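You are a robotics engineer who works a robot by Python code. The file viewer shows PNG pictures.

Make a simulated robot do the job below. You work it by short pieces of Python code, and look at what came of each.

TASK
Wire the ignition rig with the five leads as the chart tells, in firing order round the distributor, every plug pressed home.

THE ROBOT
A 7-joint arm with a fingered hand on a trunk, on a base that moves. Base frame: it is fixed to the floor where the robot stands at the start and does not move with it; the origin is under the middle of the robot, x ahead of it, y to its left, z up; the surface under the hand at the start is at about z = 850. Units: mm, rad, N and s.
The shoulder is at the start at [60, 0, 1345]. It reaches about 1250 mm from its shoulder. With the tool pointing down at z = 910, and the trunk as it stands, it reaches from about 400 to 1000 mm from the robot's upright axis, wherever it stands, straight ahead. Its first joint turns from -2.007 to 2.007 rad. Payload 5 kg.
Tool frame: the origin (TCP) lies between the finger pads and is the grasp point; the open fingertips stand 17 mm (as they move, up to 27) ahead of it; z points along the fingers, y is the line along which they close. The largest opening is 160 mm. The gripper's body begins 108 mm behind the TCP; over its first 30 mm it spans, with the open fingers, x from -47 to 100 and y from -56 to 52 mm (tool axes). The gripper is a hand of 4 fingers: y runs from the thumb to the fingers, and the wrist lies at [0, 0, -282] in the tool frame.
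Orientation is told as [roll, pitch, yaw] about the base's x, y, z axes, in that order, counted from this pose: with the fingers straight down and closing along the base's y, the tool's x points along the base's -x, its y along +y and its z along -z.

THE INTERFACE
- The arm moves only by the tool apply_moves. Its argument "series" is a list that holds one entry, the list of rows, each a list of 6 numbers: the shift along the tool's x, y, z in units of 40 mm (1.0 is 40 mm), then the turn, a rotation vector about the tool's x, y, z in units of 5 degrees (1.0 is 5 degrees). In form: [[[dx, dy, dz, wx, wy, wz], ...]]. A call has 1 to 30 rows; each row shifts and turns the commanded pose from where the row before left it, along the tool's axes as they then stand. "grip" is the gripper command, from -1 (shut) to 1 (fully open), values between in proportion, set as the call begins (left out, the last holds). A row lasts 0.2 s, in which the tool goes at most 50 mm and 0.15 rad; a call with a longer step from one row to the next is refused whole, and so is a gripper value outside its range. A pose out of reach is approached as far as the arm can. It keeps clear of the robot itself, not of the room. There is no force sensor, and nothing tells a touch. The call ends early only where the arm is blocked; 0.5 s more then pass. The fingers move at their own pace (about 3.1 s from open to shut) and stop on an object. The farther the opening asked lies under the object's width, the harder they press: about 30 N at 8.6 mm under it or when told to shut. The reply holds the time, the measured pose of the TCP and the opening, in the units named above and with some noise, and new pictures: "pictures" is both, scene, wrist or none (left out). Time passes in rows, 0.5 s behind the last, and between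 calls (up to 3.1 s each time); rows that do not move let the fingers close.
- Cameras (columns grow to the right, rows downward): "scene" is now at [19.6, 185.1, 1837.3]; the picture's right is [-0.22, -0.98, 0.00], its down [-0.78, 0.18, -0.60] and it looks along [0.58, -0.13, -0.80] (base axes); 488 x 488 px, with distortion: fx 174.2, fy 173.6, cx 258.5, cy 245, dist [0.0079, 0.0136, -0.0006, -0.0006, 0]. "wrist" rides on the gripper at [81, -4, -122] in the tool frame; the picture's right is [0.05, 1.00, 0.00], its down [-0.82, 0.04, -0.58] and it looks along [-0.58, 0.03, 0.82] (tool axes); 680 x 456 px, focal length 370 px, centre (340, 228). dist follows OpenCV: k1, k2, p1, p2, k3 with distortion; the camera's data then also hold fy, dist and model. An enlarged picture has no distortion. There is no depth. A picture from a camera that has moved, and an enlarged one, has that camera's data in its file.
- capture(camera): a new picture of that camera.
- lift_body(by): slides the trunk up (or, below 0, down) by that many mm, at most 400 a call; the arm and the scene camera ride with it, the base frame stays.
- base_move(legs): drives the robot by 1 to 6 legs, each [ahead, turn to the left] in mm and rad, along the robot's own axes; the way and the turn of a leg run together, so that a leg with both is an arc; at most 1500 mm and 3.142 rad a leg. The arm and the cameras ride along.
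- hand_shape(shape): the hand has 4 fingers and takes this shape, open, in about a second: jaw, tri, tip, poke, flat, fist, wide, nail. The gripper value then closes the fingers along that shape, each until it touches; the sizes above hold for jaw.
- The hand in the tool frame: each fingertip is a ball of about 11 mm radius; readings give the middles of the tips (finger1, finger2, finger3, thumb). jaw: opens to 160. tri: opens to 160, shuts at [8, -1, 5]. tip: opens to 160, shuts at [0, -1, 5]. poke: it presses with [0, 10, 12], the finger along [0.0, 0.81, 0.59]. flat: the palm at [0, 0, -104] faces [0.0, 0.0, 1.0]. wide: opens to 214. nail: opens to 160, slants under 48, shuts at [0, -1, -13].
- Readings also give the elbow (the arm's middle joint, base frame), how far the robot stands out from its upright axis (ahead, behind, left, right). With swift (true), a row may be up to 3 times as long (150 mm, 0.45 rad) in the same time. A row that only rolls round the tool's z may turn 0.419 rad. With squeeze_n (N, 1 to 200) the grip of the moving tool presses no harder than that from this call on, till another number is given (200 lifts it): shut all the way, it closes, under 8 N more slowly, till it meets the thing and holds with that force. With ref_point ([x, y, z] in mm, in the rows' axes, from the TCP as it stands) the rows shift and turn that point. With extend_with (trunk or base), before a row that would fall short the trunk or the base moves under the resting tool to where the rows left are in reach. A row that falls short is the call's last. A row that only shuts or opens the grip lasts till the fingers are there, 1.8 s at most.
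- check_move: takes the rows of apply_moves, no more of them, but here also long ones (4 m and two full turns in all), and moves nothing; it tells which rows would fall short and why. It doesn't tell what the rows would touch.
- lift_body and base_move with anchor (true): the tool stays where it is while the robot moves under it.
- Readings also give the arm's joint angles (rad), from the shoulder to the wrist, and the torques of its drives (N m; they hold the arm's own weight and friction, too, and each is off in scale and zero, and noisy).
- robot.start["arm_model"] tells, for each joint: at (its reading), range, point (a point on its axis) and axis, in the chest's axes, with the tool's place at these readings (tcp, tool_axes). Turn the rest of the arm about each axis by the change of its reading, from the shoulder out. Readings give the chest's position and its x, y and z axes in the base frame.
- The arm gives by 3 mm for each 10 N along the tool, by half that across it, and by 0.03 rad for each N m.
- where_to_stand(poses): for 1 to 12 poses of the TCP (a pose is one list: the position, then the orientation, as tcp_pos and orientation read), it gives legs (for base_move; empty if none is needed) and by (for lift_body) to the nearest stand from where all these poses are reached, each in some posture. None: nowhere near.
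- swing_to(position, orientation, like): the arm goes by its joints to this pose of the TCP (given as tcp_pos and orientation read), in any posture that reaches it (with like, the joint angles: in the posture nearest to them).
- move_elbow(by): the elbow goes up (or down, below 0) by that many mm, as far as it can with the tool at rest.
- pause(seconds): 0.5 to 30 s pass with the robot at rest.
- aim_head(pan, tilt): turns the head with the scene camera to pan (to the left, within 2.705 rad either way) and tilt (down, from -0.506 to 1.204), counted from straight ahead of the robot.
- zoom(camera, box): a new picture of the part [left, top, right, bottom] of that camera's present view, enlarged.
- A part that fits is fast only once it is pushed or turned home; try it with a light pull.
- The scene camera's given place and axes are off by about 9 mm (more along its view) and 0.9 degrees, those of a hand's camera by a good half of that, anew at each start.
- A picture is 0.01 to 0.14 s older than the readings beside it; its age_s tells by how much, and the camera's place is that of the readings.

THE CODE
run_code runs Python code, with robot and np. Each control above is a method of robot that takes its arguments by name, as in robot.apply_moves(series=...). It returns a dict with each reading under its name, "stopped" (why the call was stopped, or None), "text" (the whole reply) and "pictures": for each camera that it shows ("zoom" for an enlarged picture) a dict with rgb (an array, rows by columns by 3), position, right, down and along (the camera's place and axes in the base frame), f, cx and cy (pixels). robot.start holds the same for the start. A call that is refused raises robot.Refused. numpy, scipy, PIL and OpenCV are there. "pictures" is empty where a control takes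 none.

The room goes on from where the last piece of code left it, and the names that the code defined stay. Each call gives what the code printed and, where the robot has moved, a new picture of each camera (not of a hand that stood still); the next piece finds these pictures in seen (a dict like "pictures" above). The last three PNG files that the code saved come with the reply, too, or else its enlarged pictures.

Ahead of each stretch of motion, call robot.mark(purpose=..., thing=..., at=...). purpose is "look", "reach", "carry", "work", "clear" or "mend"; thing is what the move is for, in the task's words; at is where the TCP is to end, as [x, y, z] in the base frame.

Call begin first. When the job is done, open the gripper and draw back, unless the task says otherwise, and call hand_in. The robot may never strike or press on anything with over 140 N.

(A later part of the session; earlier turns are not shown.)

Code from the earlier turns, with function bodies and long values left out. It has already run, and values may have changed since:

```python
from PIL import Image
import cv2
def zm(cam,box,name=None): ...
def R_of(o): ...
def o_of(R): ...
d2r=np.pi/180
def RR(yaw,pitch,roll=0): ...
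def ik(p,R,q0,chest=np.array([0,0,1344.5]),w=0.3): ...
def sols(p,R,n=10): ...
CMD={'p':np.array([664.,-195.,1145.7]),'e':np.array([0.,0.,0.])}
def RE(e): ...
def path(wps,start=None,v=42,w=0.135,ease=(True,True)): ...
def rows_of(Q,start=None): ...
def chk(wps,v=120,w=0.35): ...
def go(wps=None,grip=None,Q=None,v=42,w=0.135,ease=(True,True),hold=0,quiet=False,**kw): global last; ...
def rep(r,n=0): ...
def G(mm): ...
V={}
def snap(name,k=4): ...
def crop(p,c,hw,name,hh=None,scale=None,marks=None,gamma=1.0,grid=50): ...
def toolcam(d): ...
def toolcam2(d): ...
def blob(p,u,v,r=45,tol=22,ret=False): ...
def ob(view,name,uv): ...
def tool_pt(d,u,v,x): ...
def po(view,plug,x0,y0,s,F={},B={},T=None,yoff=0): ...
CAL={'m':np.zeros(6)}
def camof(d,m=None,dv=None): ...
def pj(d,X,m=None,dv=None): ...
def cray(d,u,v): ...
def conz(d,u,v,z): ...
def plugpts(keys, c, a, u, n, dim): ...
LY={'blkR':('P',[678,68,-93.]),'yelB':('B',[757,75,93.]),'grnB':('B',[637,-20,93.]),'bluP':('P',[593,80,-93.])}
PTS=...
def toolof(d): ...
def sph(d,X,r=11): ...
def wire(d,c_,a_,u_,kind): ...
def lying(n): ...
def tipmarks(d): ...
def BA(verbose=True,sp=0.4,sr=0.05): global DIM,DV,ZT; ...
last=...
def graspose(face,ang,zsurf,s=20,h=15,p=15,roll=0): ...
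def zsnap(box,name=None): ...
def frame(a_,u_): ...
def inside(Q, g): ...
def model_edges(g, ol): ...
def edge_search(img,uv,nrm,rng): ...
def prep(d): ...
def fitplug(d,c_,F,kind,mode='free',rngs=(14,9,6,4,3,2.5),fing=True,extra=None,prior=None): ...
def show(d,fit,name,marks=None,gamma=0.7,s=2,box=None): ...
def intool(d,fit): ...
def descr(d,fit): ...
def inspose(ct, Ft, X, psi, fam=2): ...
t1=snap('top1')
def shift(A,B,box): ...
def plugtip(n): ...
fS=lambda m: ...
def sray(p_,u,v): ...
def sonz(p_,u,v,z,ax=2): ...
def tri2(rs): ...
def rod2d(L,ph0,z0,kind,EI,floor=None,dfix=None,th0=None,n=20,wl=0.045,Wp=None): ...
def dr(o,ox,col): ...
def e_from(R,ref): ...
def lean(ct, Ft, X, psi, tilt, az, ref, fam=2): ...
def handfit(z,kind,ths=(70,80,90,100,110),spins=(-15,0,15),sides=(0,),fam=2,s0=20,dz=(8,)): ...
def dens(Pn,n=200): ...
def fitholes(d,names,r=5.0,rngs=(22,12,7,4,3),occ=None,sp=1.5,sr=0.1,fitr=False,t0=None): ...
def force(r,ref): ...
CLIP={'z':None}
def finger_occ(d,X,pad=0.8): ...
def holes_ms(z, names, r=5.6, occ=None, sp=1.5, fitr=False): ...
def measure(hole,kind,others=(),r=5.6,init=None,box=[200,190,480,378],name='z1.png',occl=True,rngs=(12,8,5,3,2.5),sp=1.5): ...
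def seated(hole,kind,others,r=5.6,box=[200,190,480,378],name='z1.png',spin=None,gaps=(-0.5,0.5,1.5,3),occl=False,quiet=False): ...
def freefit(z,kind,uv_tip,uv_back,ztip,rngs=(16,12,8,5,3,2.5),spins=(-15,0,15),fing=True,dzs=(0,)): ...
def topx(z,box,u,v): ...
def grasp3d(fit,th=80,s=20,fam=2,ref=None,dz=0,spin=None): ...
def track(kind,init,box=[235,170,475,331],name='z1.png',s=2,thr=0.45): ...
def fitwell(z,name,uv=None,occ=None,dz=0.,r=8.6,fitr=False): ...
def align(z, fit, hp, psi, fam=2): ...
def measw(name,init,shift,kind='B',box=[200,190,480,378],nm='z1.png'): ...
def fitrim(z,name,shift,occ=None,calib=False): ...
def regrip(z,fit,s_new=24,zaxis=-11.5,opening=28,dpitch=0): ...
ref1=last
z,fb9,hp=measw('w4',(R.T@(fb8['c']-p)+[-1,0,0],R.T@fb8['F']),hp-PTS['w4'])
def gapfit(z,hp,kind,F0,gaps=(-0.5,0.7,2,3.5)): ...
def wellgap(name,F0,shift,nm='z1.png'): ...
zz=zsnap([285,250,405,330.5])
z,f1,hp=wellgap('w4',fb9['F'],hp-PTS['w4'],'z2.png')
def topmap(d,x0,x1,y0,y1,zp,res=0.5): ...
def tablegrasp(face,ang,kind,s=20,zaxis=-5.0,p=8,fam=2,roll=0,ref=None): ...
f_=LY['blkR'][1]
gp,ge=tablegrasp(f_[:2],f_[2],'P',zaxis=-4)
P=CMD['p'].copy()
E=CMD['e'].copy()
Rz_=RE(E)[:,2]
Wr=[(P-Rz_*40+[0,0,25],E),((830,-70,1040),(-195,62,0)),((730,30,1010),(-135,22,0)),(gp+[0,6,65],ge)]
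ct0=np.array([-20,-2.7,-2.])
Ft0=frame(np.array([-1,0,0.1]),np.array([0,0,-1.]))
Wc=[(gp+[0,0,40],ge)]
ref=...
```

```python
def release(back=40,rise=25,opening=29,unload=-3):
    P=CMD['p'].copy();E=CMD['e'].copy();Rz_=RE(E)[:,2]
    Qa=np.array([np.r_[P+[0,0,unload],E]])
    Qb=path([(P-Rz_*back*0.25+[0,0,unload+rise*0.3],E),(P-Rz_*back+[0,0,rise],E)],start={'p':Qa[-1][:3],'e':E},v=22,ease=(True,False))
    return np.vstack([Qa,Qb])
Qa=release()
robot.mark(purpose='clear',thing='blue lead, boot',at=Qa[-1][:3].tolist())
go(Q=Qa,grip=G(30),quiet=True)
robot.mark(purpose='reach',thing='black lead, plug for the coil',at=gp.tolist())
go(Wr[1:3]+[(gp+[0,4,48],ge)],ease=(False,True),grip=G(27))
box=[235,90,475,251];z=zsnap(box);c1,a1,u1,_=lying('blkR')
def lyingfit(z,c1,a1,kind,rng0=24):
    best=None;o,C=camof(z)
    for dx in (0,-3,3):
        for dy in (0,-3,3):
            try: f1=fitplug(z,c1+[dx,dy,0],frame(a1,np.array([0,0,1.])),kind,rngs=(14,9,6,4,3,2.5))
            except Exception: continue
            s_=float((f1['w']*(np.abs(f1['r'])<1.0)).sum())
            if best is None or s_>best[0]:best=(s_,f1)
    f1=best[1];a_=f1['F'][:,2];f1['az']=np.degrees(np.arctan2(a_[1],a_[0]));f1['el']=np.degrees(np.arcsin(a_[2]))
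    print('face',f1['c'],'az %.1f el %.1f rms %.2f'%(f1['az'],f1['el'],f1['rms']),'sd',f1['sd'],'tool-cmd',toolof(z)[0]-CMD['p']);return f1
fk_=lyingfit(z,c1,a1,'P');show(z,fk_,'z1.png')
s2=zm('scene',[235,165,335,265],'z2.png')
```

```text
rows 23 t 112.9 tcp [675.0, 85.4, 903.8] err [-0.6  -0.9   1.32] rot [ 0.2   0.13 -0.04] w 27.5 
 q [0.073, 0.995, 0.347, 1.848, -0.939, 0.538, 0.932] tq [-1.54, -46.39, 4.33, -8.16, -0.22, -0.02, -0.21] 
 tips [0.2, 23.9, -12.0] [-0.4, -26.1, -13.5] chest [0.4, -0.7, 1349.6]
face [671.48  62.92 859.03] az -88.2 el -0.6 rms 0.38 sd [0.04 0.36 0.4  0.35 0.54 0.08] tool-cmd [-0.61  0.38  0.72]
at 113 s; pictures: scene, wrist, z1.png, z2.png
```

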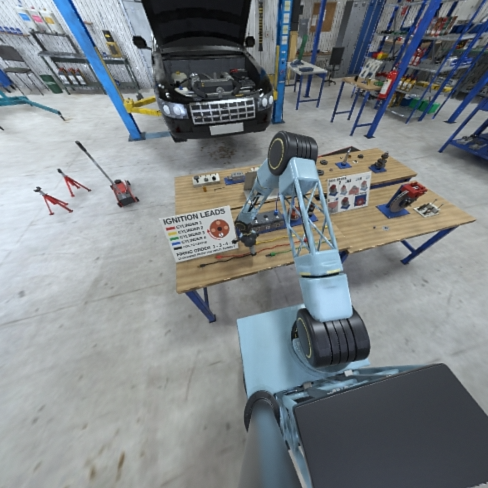

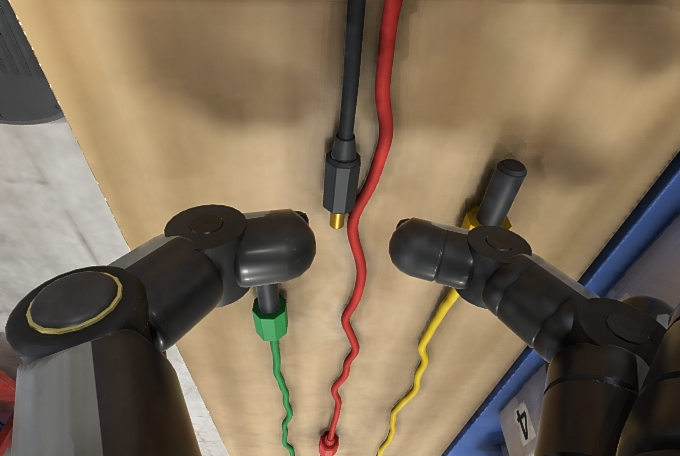

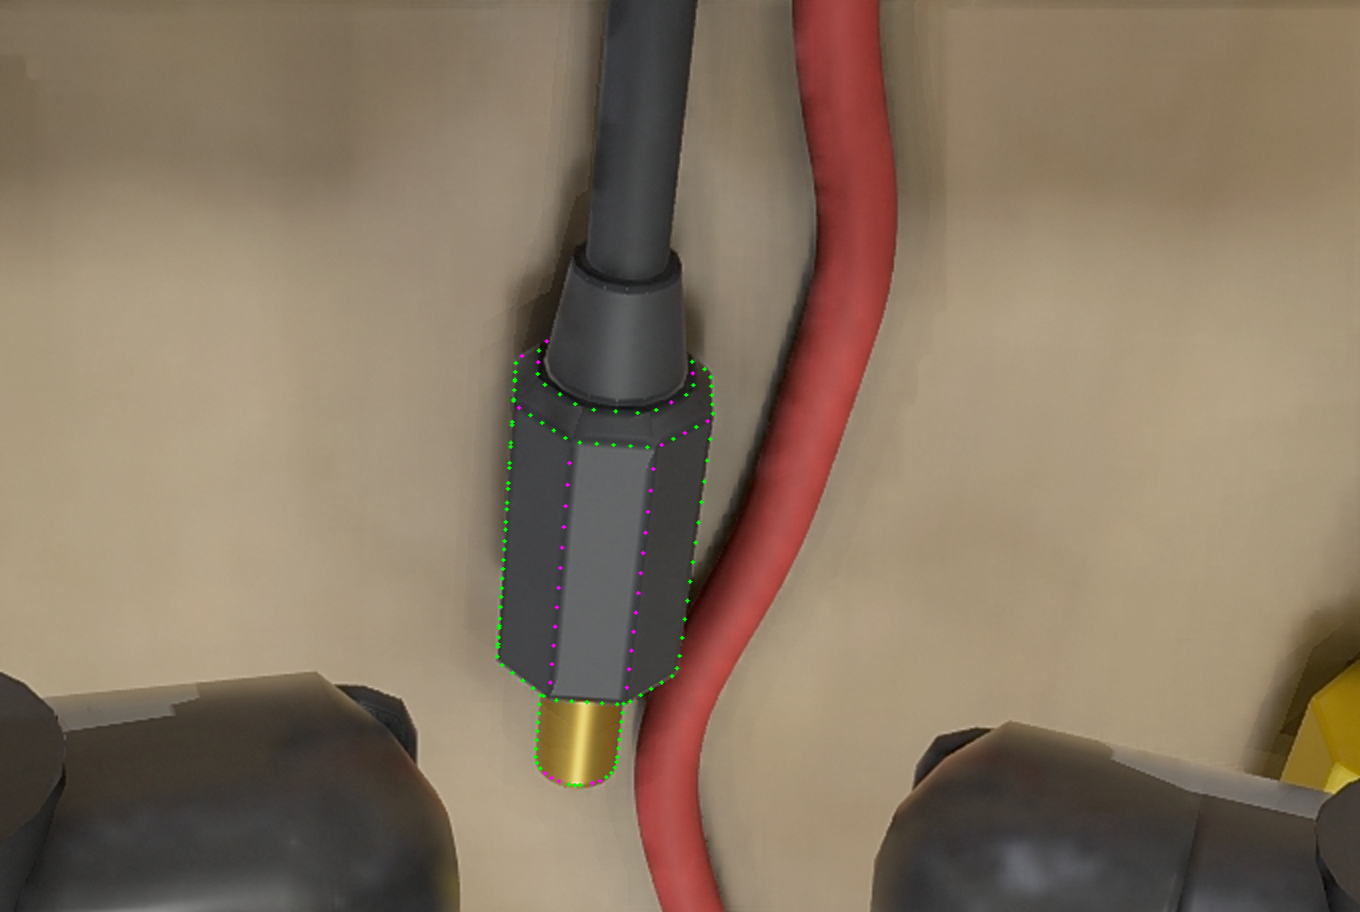

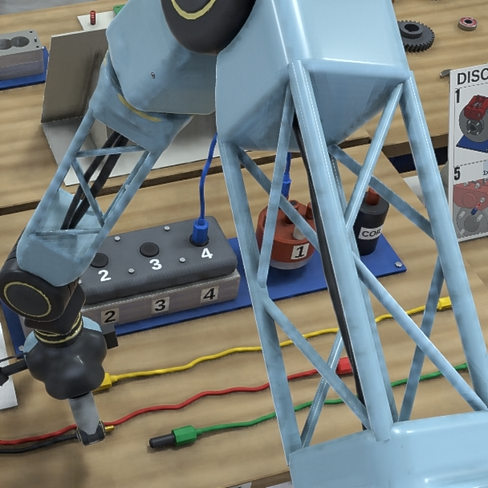

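```python
p,R=toolof(z);dp=p-CMD['p']
gp,ge=tablegrasp(fk_['c'][:2]-dp[:2],fk_['az'],'P',s=21,zaxis=-3.8,p=6);gp=gp-RE(ge)[:,1]*5.3+[0,0,(fk_['c'][2]-8.3-ZT)-dp[2]];print(gp,ge)
ref0=last
go([(gp+[0,1,14],ge),(gp,ge)],v=18)
print('F',force(last,ref0))
z=zsnap([235,170,475,331]);fk2=lyingfit(z,fk_['c'],fk_['F'][:,2],'P');descr(z,fk2);show(z,fk2,'z1.png',marks=tipmarks(z),gamma=0.55);ct,Ft=intool(z,fk2);print(ct-Ft[:,2]*21)
```

```text
[668.45  83.04 854.55] [-88.2  -6.    0. ]
rows 5 t 114.3 tcp [668.7, 82.8, 855.5] err [ 0.25 -0.24  0.95] rot [-0.07 -0.06 -0.09] w 27.4 
 q [0.066, 1.066, 0.307, 1.834, -0.977, 0.454, 0.986] tq [-1.13, -46.62, 3.87, -6.96, -0.24, -0.01, -0.08] 
 tips [0.2, 23.9, -12.0] [-0.4, -26.1, -13.5] chest [-0.4, -0.1, 1349.3]
F [ 1.16  0.29 -0.12]
face [671.12  63.87 859.44] az -88.5 el 0.2 rms 0.55 sd [0.04 0.27 0.23 0.21 0.51 0.08] tool-cmd [-1.28  0.09  0.99]
in tool: face [-19.66   3.41  -1.87] tip [-35.58   3.38  -0.27] theta 84.2 side -0.1 rms 0.55 sd [0.04 0.27 0.23 0.21 0.51 0.08]
[ 1.23  3.44 -3.98]
at 114 s; pictures: scene, wrist, z1.png
```

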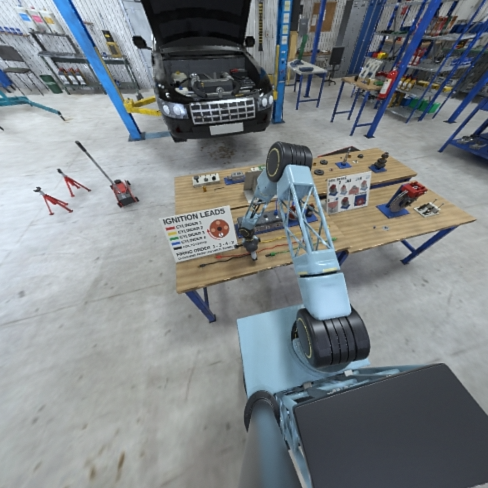

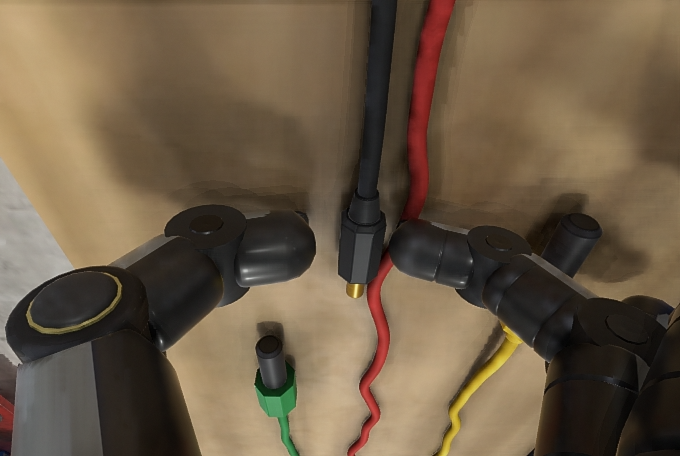

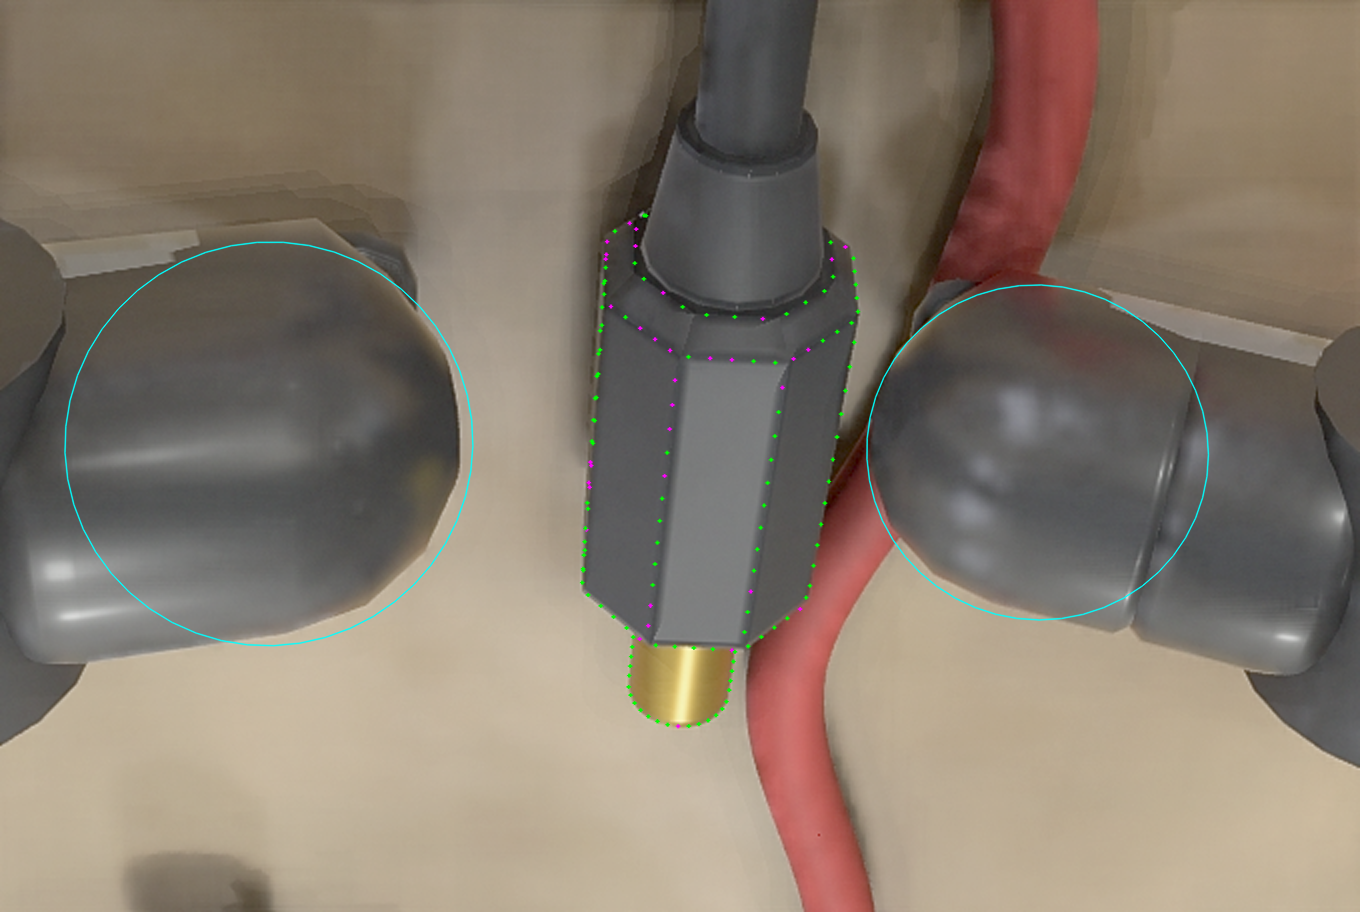

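```python
p=robot.capture(camera='wrist')['pictures']['wrist'];Image.fromarray(p['rgb']).save('w.png')
z=zsnap([235,170,475,331]);show(z,None,'z1.png',s=1)
p=robot.capture(camera='scene')['pictures']['scene']
zm('scene',[130,110,390,330],'s.png')
print(last['text'])
```

```text
clock: 114.3
tcp_pos: [668.7, 82.8, 855.5]
orientation: [0.001, -0.106, -1.541]
grip_width: 27.4
shape: nail
fingertips: [[30.7, 125.5, -14.3], [0.2, 23.9, -12.0], [-29.9, 124.8, -14.8], [-0.4, -26.1, -13.5]]
joint angles: [0.066, 1.066, 0.307, 1.834, -0.977, 0.454, 0.986]
joint torques: [-1.13, -46.62, 3.87, -6.96, -0.24, -0.01, -0.08]
elbow: [516.5, -15.3, 1555.3]
joints allow a turn about the tool's z of: [3.84, -4.189]
trunk travel left (down, up): [-704.0, 286.0]
robot x, y, heading: [-0.9, 3.5, -0.002]
stands out: [809.0, 310.0, 350.0, 350.0]
chest position: [-0.4, -0.1, 1349.3]
chest axes: [[1.0, 0.0, -0.0001], [0.0, 1.0, -0.0001], [0.0001, 0.0001, 1.0]]
head pan, tilt: [-0.222, 0.932]
at 114 s; pictures: w.png, z1.png, s.png
```

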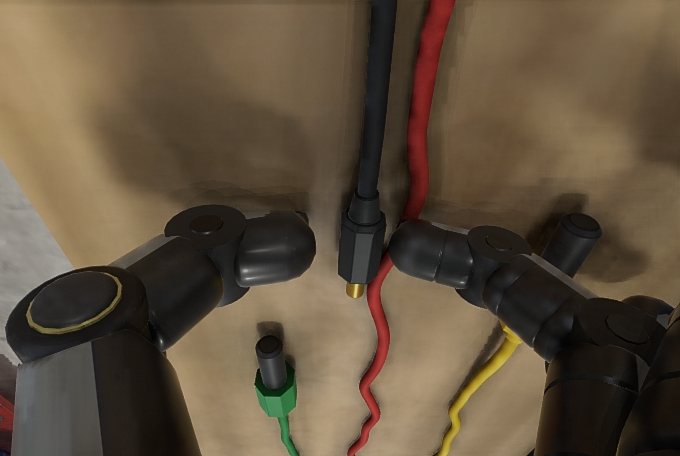

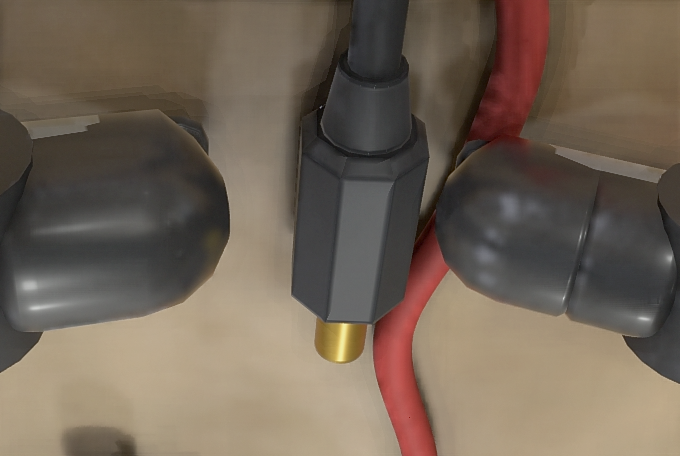

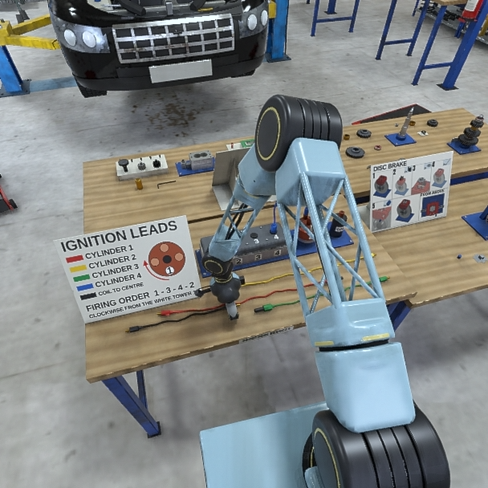

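```python
robot.mark(purpose='carry',thing='black lead, plug for the coil',at=[940,-438,1010])
P=CMD['p'].copy();E=CMD['e'].copy()
Q=np.vstack([[np.r_[P,E]]*5,[np.r_[P+[0,0,d],E] for d in (3,9,18,30,42,50)]])
r=go(Q=Q,grip=-1,squeeze_n=8)
c0=ct+[0,-5.5,1.5]
z,f1=track('P',(c0,Ft))
p=robot.capture(camera='wrist')['pictures']['wrist'];Image.fromarray(p['rgb']).save('w.png')
```

```text
rows 11 t 117.5 tcp [667.7, 81.5, 906.2] err [-0.75 -1.54  1.65] rot [-0.07 -0.06 -0.09] w 7.4 
 q [0.098, 0.977, 0.351, 1.88, -0.923, 0.501, 0.935] tq [0.25, -45.06, 4.85, -8.36, -0.12, 0.16, -0.27] 
 tips [-0.2, 13.4, -11.2] [-0.1, -19.5, -12.6] chest [-0.2, -0.1, 1349.3]
in tool: face [-19.36  -2.82  -0.19] tip [-35.3   -2.85   1.14] theta 85.2 side -0.1 rms 0.42 sd [0.03 0.26 0.23 0.22 0.61 0.07]
 pinch at s=19.4 axis z=-1.8 width 7.4
at 118 s; pictures: scene, wrist, z1.png, w.png
```

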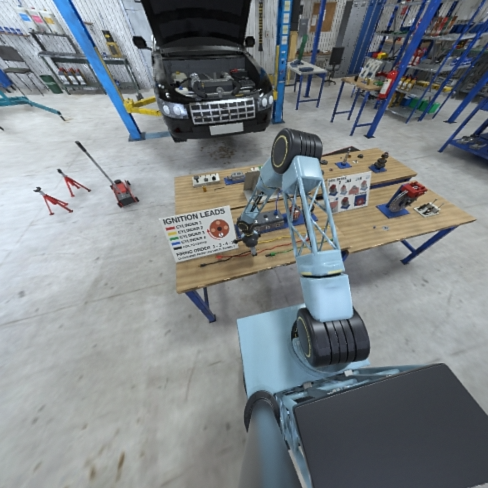

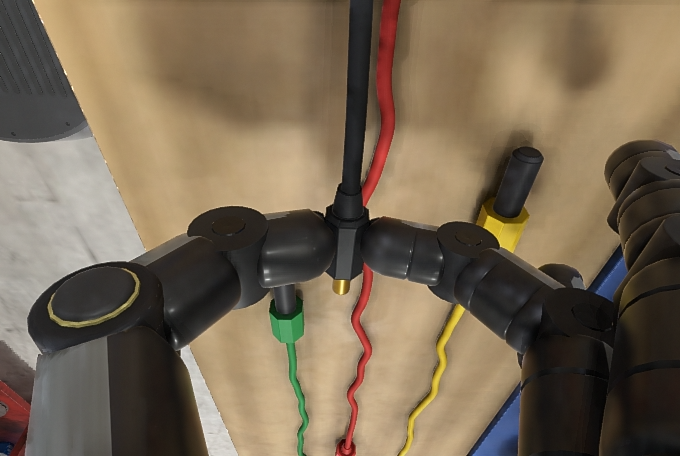

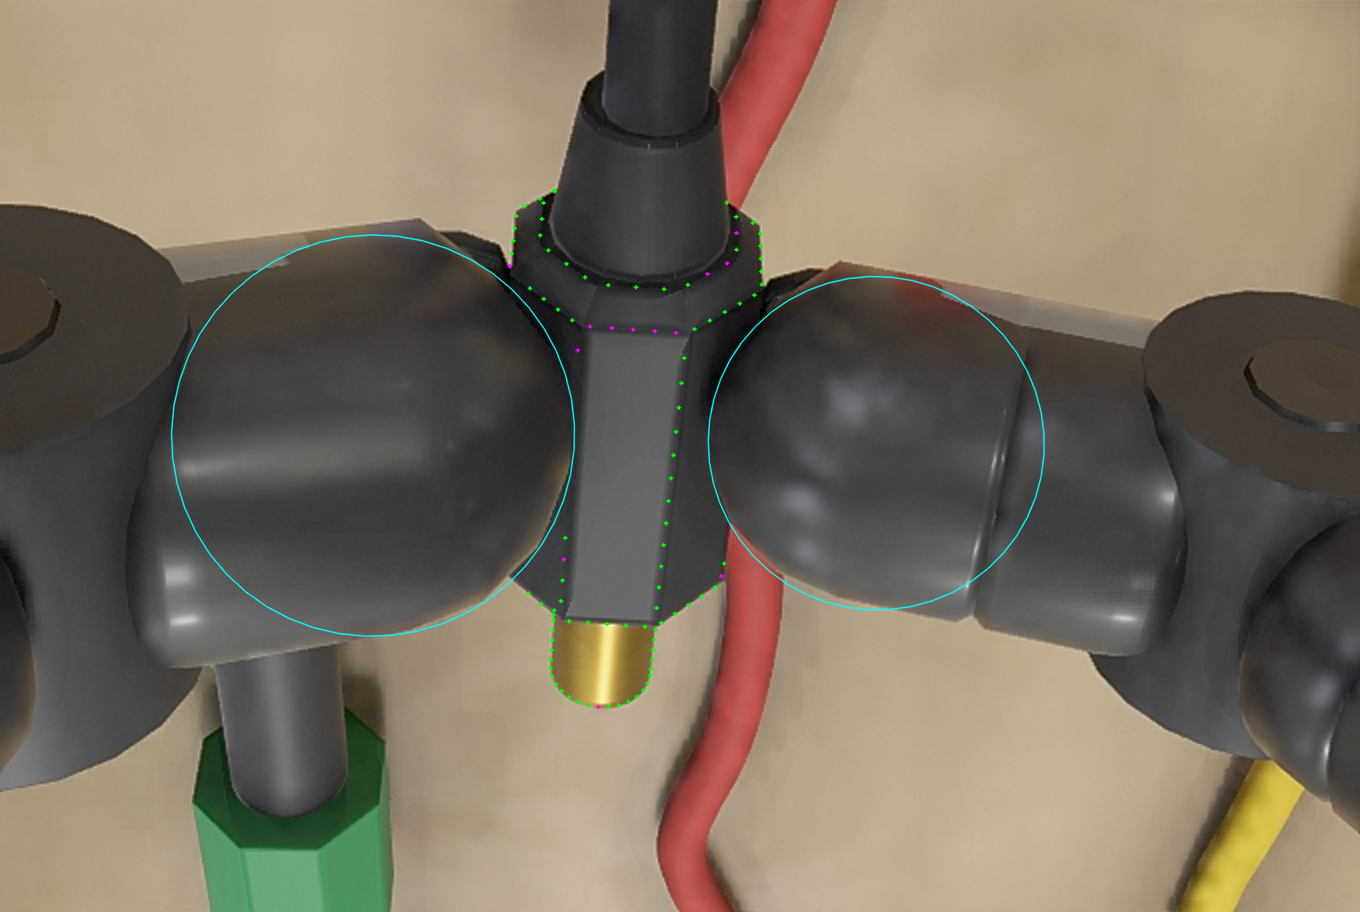

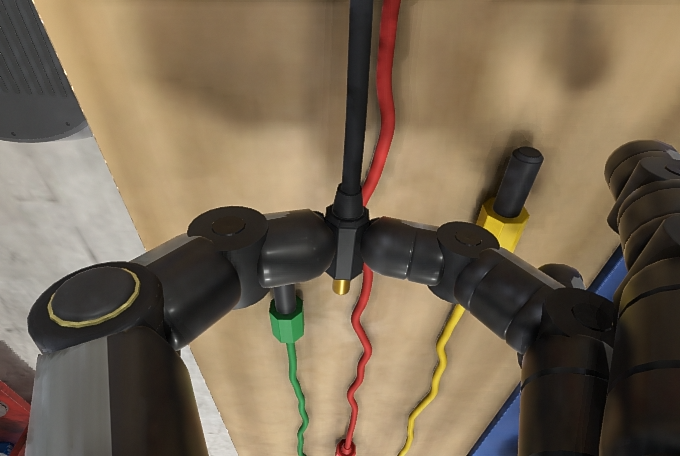

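```python
ct,Ft=intool(z,f1)
coil=np.array(PTS['coil'])
W=[];ref=CMD['e'].copy()
for X,psi,tilt,az in [((672,50,1060),92,85,93),((690,-40,1180),75,58,95),((790,-260,1180),35,40,115),((890,-395,1100),12,18,135),(coil+[0,0,38],10,0,135)]:
    p_,e_=lean(ct,Ft,np.array(X,float),psi,tilt,az,ref);ref=e_;W.append((p_,e_));print(p_,e_)
Q=chk(W)
print(len(path(W)))
```

```text
[ 673.79   69.48 1059.94] [-86.96   0.23   1.01]
[ 691.75  -23.04 1189.59] [-95.81  28.82  16.93]
[ 787.59 -249.5  1196.33] [-142.01   76.92   39.4 ]
[ 888.01 -393.01 1119.36] [-169.35   95.27   15.15]
[ 942.69 -440.1  1031.78] [-170.     85.23    0.13]
9 every row is in reach
fingertips at the last pose, as now bent (base frame): [[965.0, -538.0, 1062.0], [933.0, -455.0, 1033.0], [960.0, -534.0, 1002.0], [926.0, -424.0, 1033.0]]
25
at 118 s; pictures: scene, wrist
```

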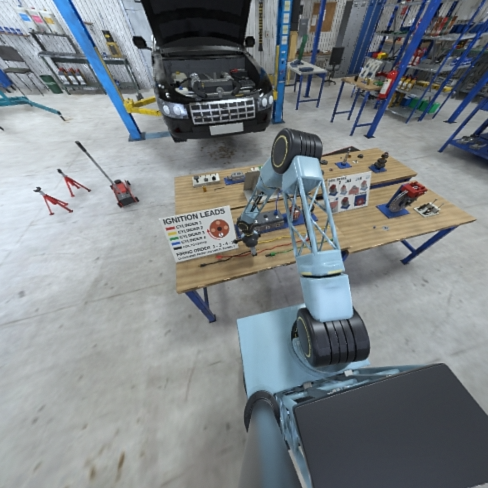

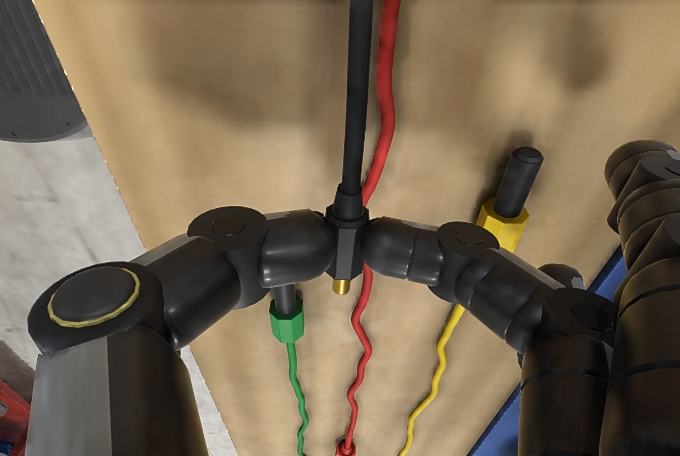

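```python
r=go(W[:3],grip=-1,squeeze_n=25,v=38,w=0.125)
z,f1=track('P',(ct,Ft),s=1)
zm('scene',[190,130,370,310],'s.png')
```

```text
rows 19 t 122.0 tcp [785.0, -249.4, 1197.6] err [-2.59  0.1   1.27] rot [-0.04  0.11 -0.29] w 4.1 
 q [1.548, 1.496, 1.3, 1.908, 0.539, 0.187, -1.295] tq [0.28, -40.22, 15.96, -0.5, 0.17, 1.47, -0.23] 
 tips [-0.2, 12.8, -10.8] [-0.1, -19.5, -12.6] chest [-0.6, -0.2, 1349.6]
in tool: face [-19.41  -3.19   0.5 ] tip [-35.4   -3.24   1.04] theta 88.1 side -0.2 rms 0.33 sd [0.34 0.05 0.27 0.16 0.32 0.37]
 pinch at s=19.4 axis z=-0.1 width 4.1
at 125 s; pictures: scene, wrist, z1.png, s.png
```

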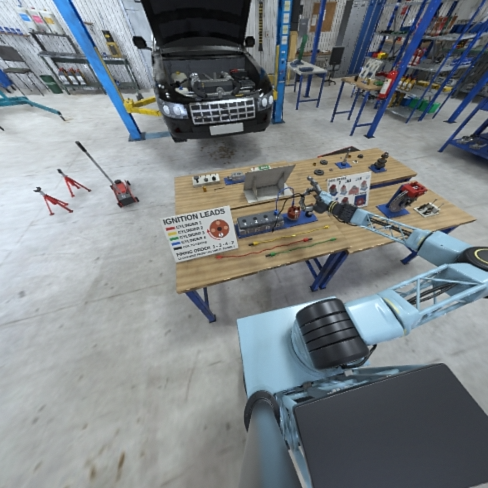

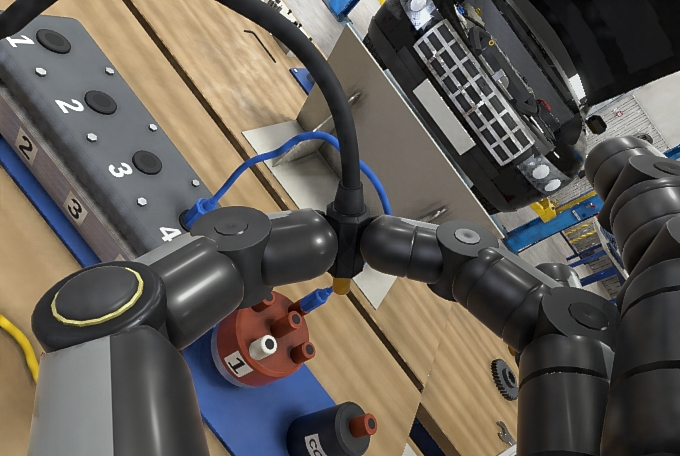

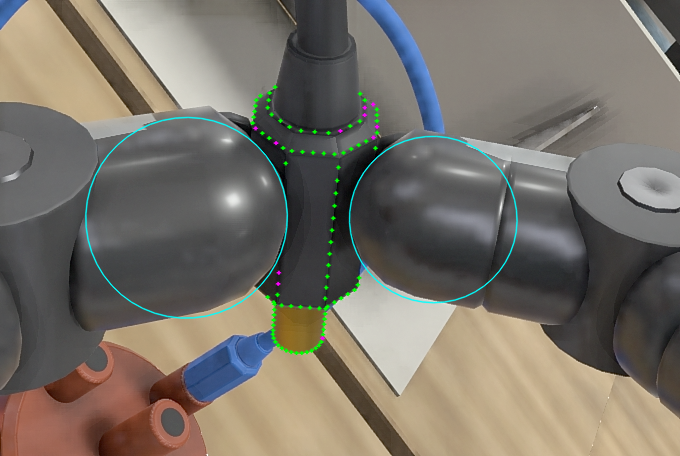

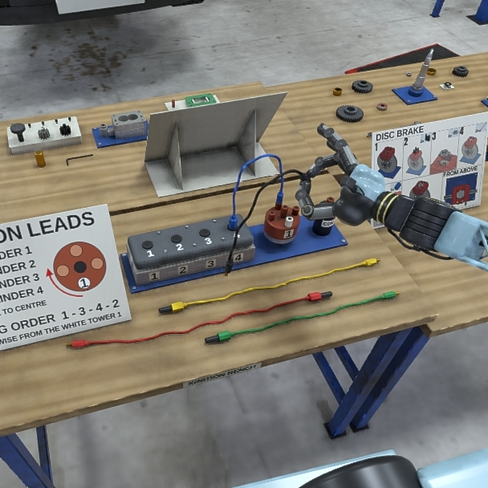

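```python
ct,Ft=intool(z,f1)
W=[];ref=CMD['e'].copy()
for X,psi,tilt,az in [((890,-395,1100),12,18,135),(coil+[0,0,36],10,0,135)]:
    p_,e_=lean(ct,Ft,np.array(X,float),psi,tilt,az,ref);ref=e_;W.append((p_,e_));print(p_,e_)
r=go(W,v=36,w=0.11)
z,f1,hp=measure('coil','P',[],init=(ct,Ft))
zm('scene',[250,170,350,270],'s.png')
```

```text
[ 886.46 -393.69 1119.31] [-169.36   98.12   15.19]
[ 941.13 -440.74 1029.93] [-170.     88.08    0.18]
rows 12 t 131.9 tcp [941.8, -440.2, 1030.5] err [0.67 0.54 0.57] rot [ 0.04  0.14 -0.05] w 3.6 
 q [1.283, 1.819, 1.258, 1.223, 0.962, 0.375, -1.138] tq [0.73, -50.08, 14.05, 1.1, 0.22, 2.47, -0.19] 
 tips [0.0, 12.8, -10.0] [0.5, -18.6, -13.3] chest [-1.0, -0.3, 1348.0]
in tool: face [-19.54  -2.74   0.45] tip [-35.53  -2.97   0.29] theta 90.6 side -0.8 rms 0.43 sd [0.33 0.04 0.34 0.1  0.25 0.6 ]
rig shift [ 1.98  1.6   1.54  0.   -0.   -0.  ] rms 0.09 | tip-hole [-2.82 -3.07 20.19] face-hole [-2.04 -3.12 36.18] axis [-0.05  0.   -1.  ] tool-cmd [-0.03 -1.07  1.84]
at 132 s; pictures: scene, wrist, z1.png, s.png
```

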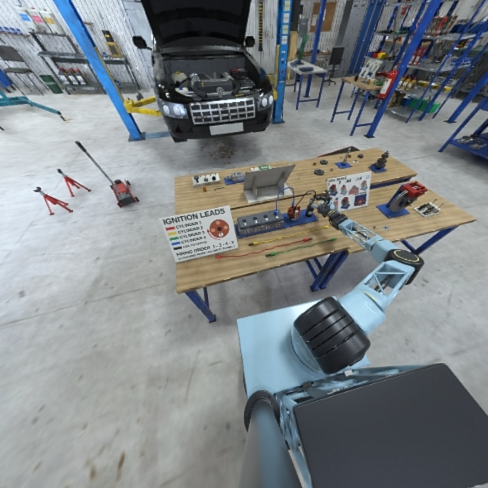

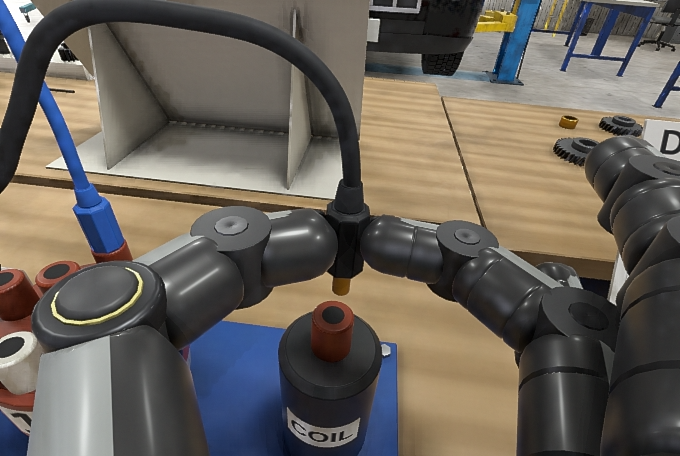

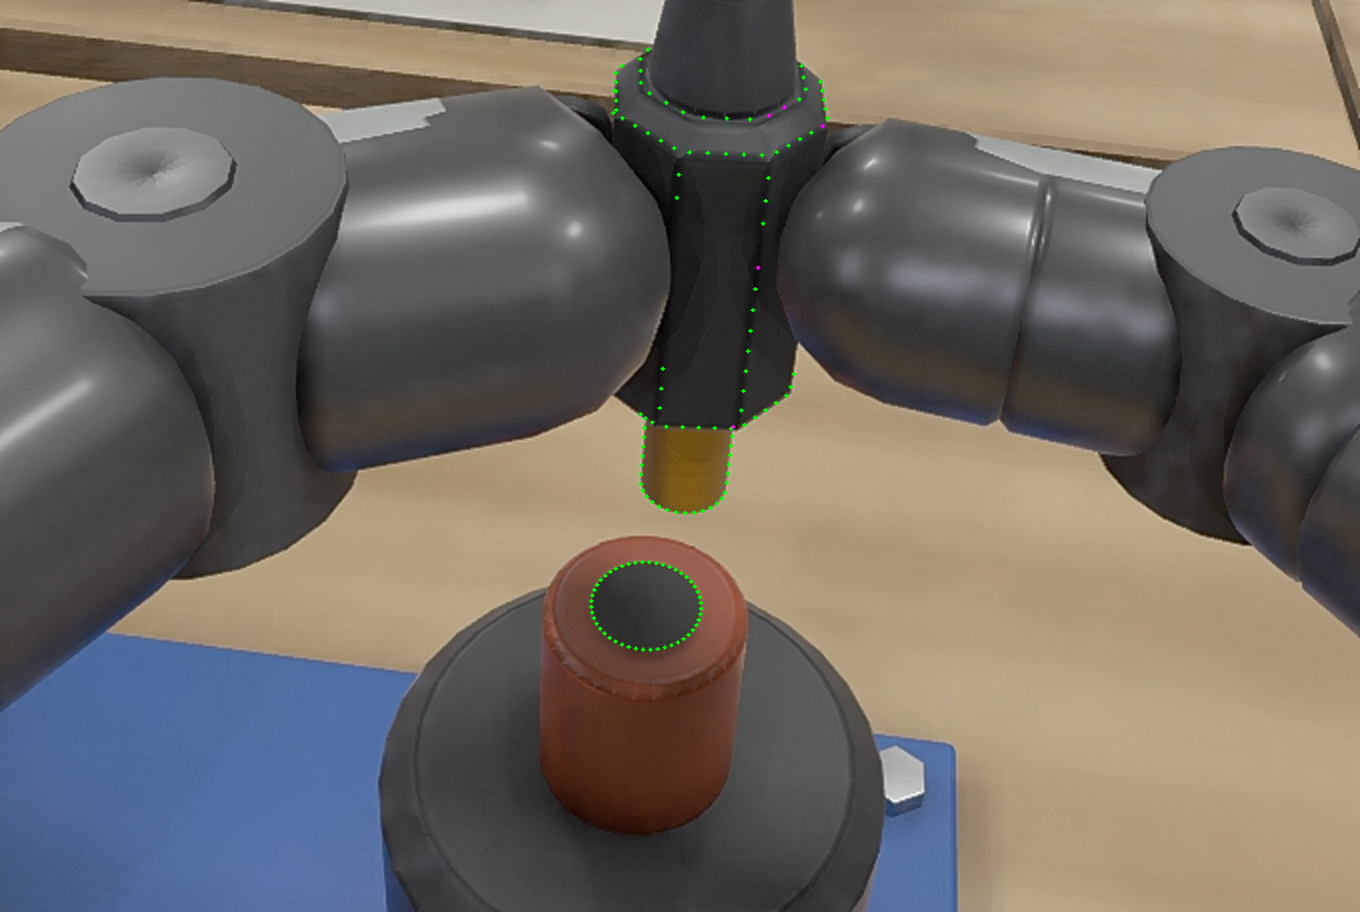

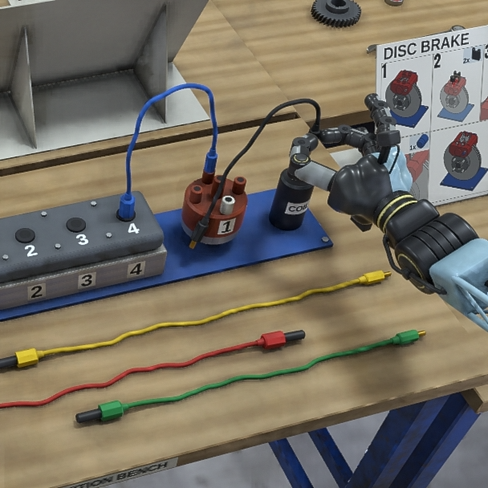

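```python
Ps,Es=align(z,f1,hp,10);print(Ps,Es)
ct,Ft=intool(z,f1)
r=go([(Ps+[0,0,27],Es),(Ps+[0,0,19],Es)],v=10,ease=(False,True))
ref0=r
z,f1,hp=measure('coil','P',[],init=(ct,Ft))
```

```text
[ 942.23 -437.56  993.77] [-169.93   90.79    0.83]
rows 3 t 133.3 tcp [942.9, -438.1, 1012.5] err [ 0.67 -0.54 -0.27] rot [-0.05  0.29 -0.19] w 3.6 
 q [1.269, 1.868, 1.269, 1.18, 0.944, 0.429, -1.168] tq [0.07, -49.98, 14.43, 2.12, 0.27, 2.46, -0.24] 
 tips [0.0, 12.8, -10.0] [0.5, -18.6, -13.3] chest [-1.0, -0.5, 1348.0]
in tool: face [-19.47  -2.81   0.35] tip [-35.47  -3.04   0.15] theta 90.7 side -0.8 rms 0.32 sd [0.36 0.04 0.34 0.09 0.25 0.54]
rig shift [-0.25 -2.33 -0.81 -0.   -0.   -0.  ] rms 0.86 | tip-hole [1.82 4.53 4.21] face-hole [ 1.9   4.51 20.21] axis [-0.01  0.   -1.  ] tool-cmd [-0.18 -0.55  0.63]
at 134 s; pictures: scene, wrist, z1.png
```

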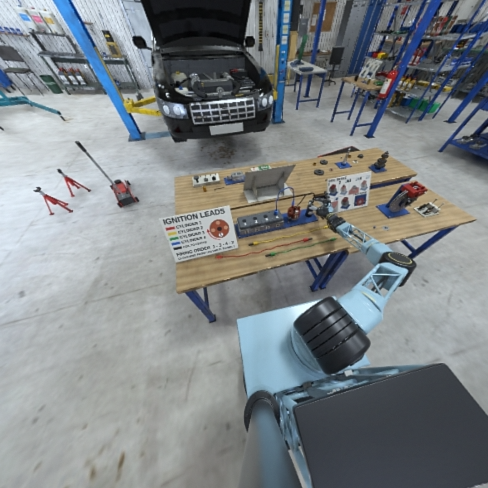

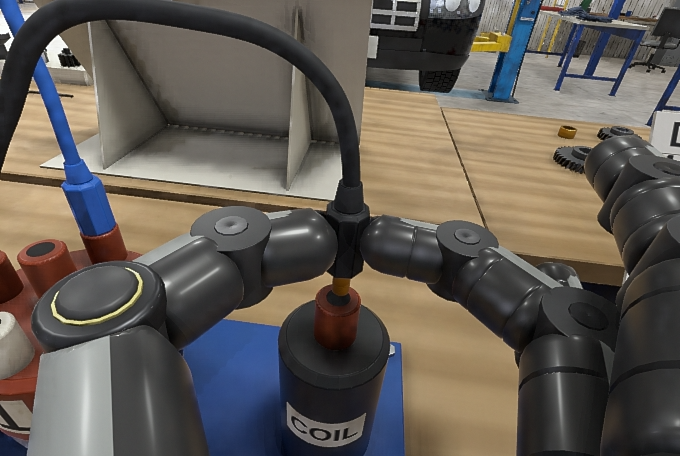

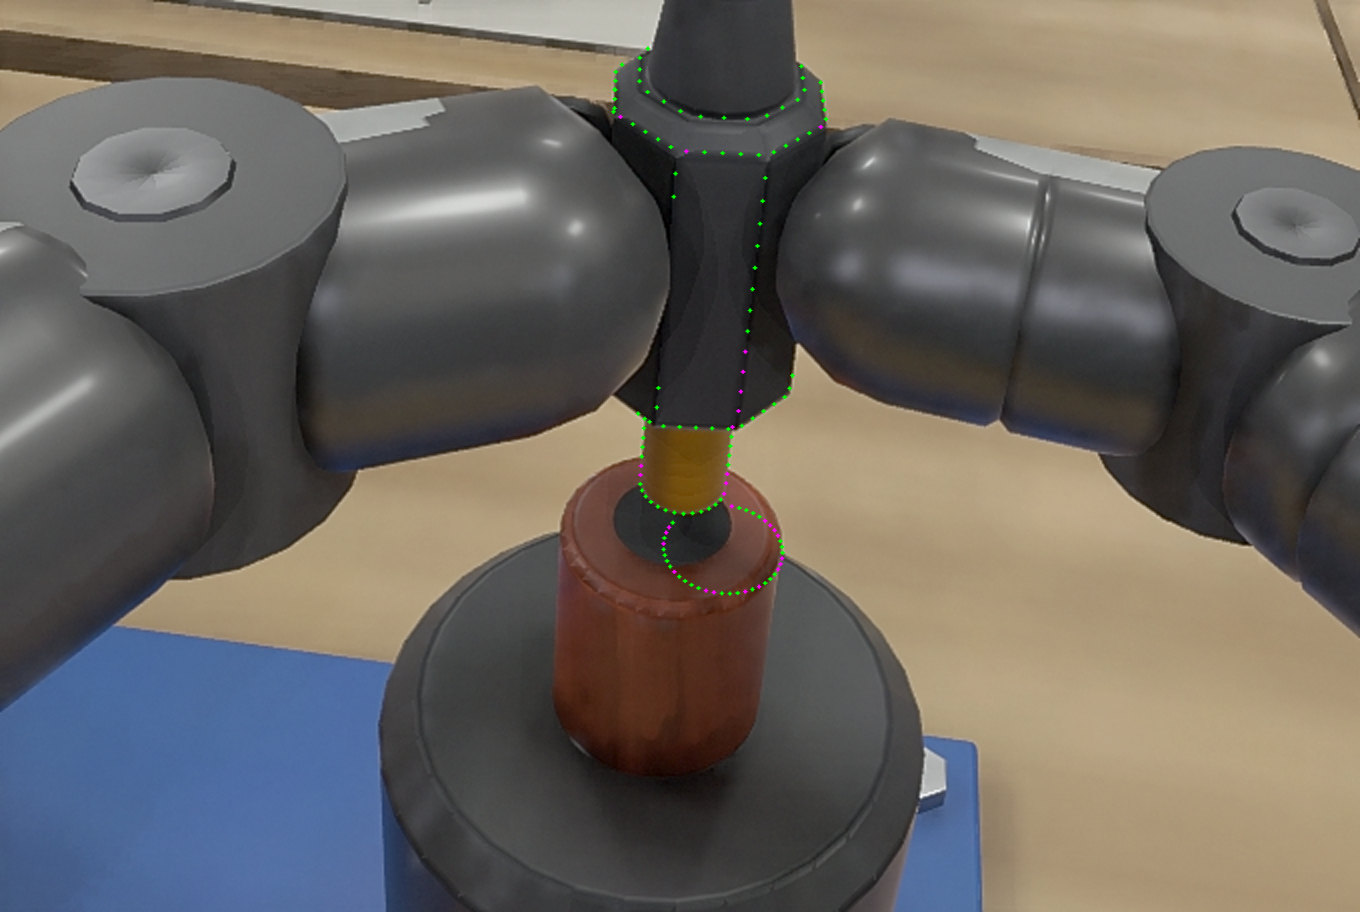

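```python
h=fitholes(z,['coil'],r=5.6,occ=f1,rngs=(10,7,5,4,3),t0=np.array([1.98,1.6,1.54]),sp=1.5,sr=0.02)
hp=PTS['coil']+h['x'][:3];print(h['x'],h['rms'],'tip-hole',f1['tip']-hp)
t=np.arange(0,361,10)*d2r
ring=lambda z,c,r: np.array([pj(z,c+r*np.array([np.cos(a),np.sin(a),0])) for a in t]).reshape(-1,2)
show(z,[f1,h],'z1.png',marks=[ring(z,np.r_[f1['tip'][:2],hp[2]],4.0)])
```

```text
[ 1.29  2.83  0.01  0.   -0.   -0.   -0.  ] 0.11377431689278728 tip-hole [ 0.29 -0.63  3.38]
at 134 s; pictures: z1.png
```

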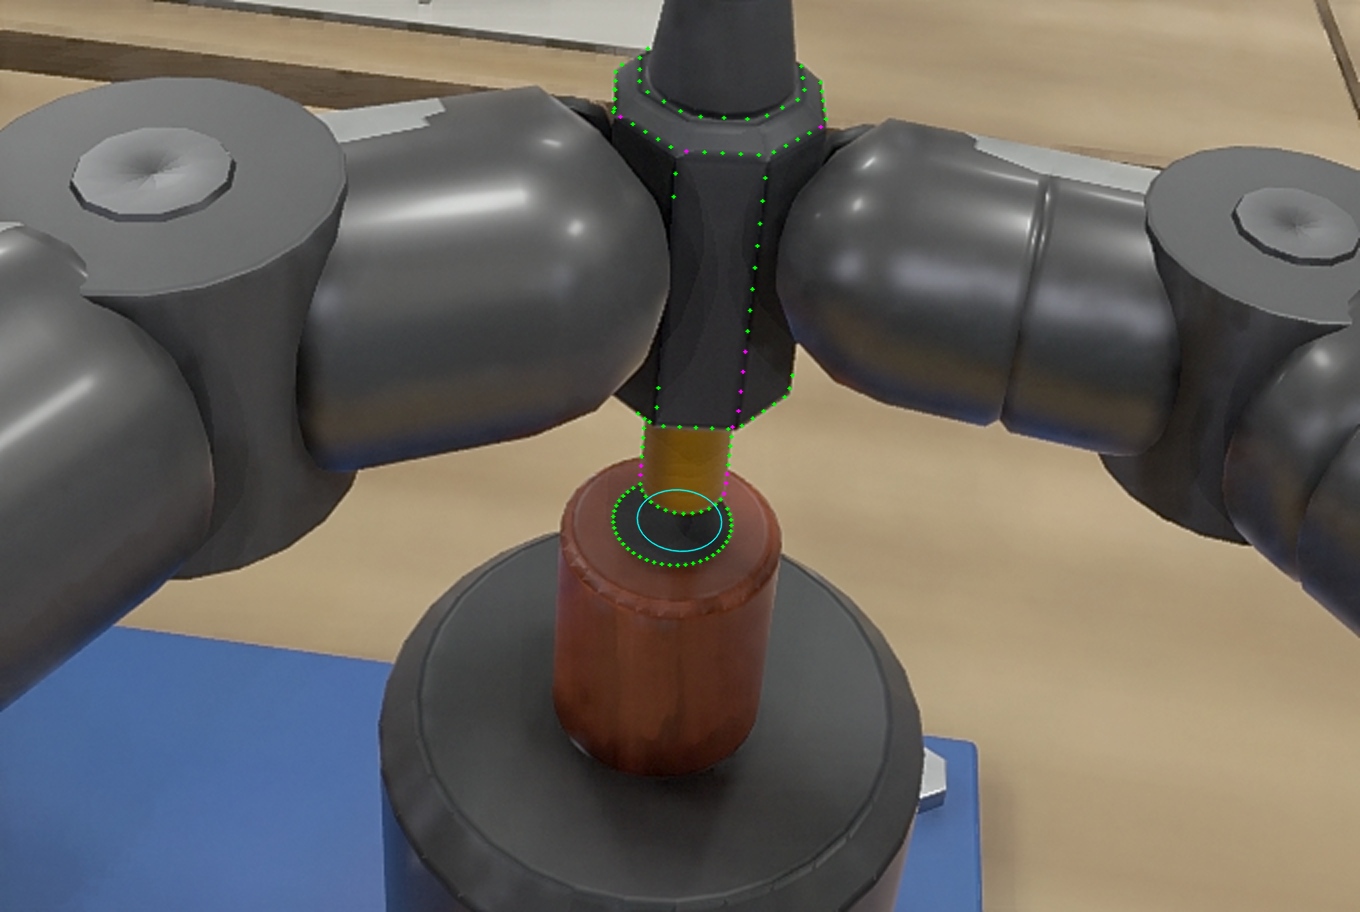

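```python
robot.mark(purpose='work',thing='black lead plug into the coil',at=[942,-437,992])
ct,Ft=intool(z,f1);shiftC=h['x'][:3].copy()
P=CMD['p']+[-0.25,0.55,0];E=CMD['e'].copy()
r=go(Q=np.array([np.r_[P+[0,0,-d],E] for d in (2,5,9,13,16.5,19,20.5)]))
print('F',force(r,ref0))
def gapm(name,shift,F0,kind='P',r=5.6,box=[230,190,470,351],gaps=(-0.5,0.7,2,3.5,5,7)):
    z=zsnap(box);hp=PTS[name]+shift;f1=gapfit(z,hp,kind,F0,gaps=gaps);descr(z,f1)
    print('GAP face-hole',f1['c']-hp,'axis',np.round(f1['F'][:,2],3),'tool-cmd',toolof(z)[0]-CMD['p'])
    show(z,[f1],'z1.png',gamma=0.6,marks=[ring(z,hp,10.0)]);return z,f1,hp
z,f1,hp=gapm('coil',shiftC,f1['F'])
```

```text
rows 7 t 135.1 tcp [941.1, -437.8, 998.3] err [-0.88 -0.79  6.03] rot [ 0.03 -0.21 -0.24] w 3.4 
 q [1.258, 1.888, 1.264, 1.15, 0.935, 0.459, -1.169] tq [-1.19, -40.22, 7.36, -0.06, -0.35, -1.59, -0.28] 
 tips [0.0, 12.8, -10.0] [0.5, -18.6, -13.3] chest [-0.9, 0.7, 1348.9]
F [-5.96  1.1  14.07]
in tool: face [-19.38  -2.8    0.24] tip [-35.37  -3.01   0.45] theta 89.3 side -0.7 rms 0.38 sd [0.42 0.09 0.42 0.2  0.43 0.53]
GAP face-hole [-1.18 -0.49  5.21] axis [ 0.03  0.   -1.  ] tool-cmd [-1.56 -0.9   6.87]
at 135 s; pictures: scene, wrist, z1.png
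```

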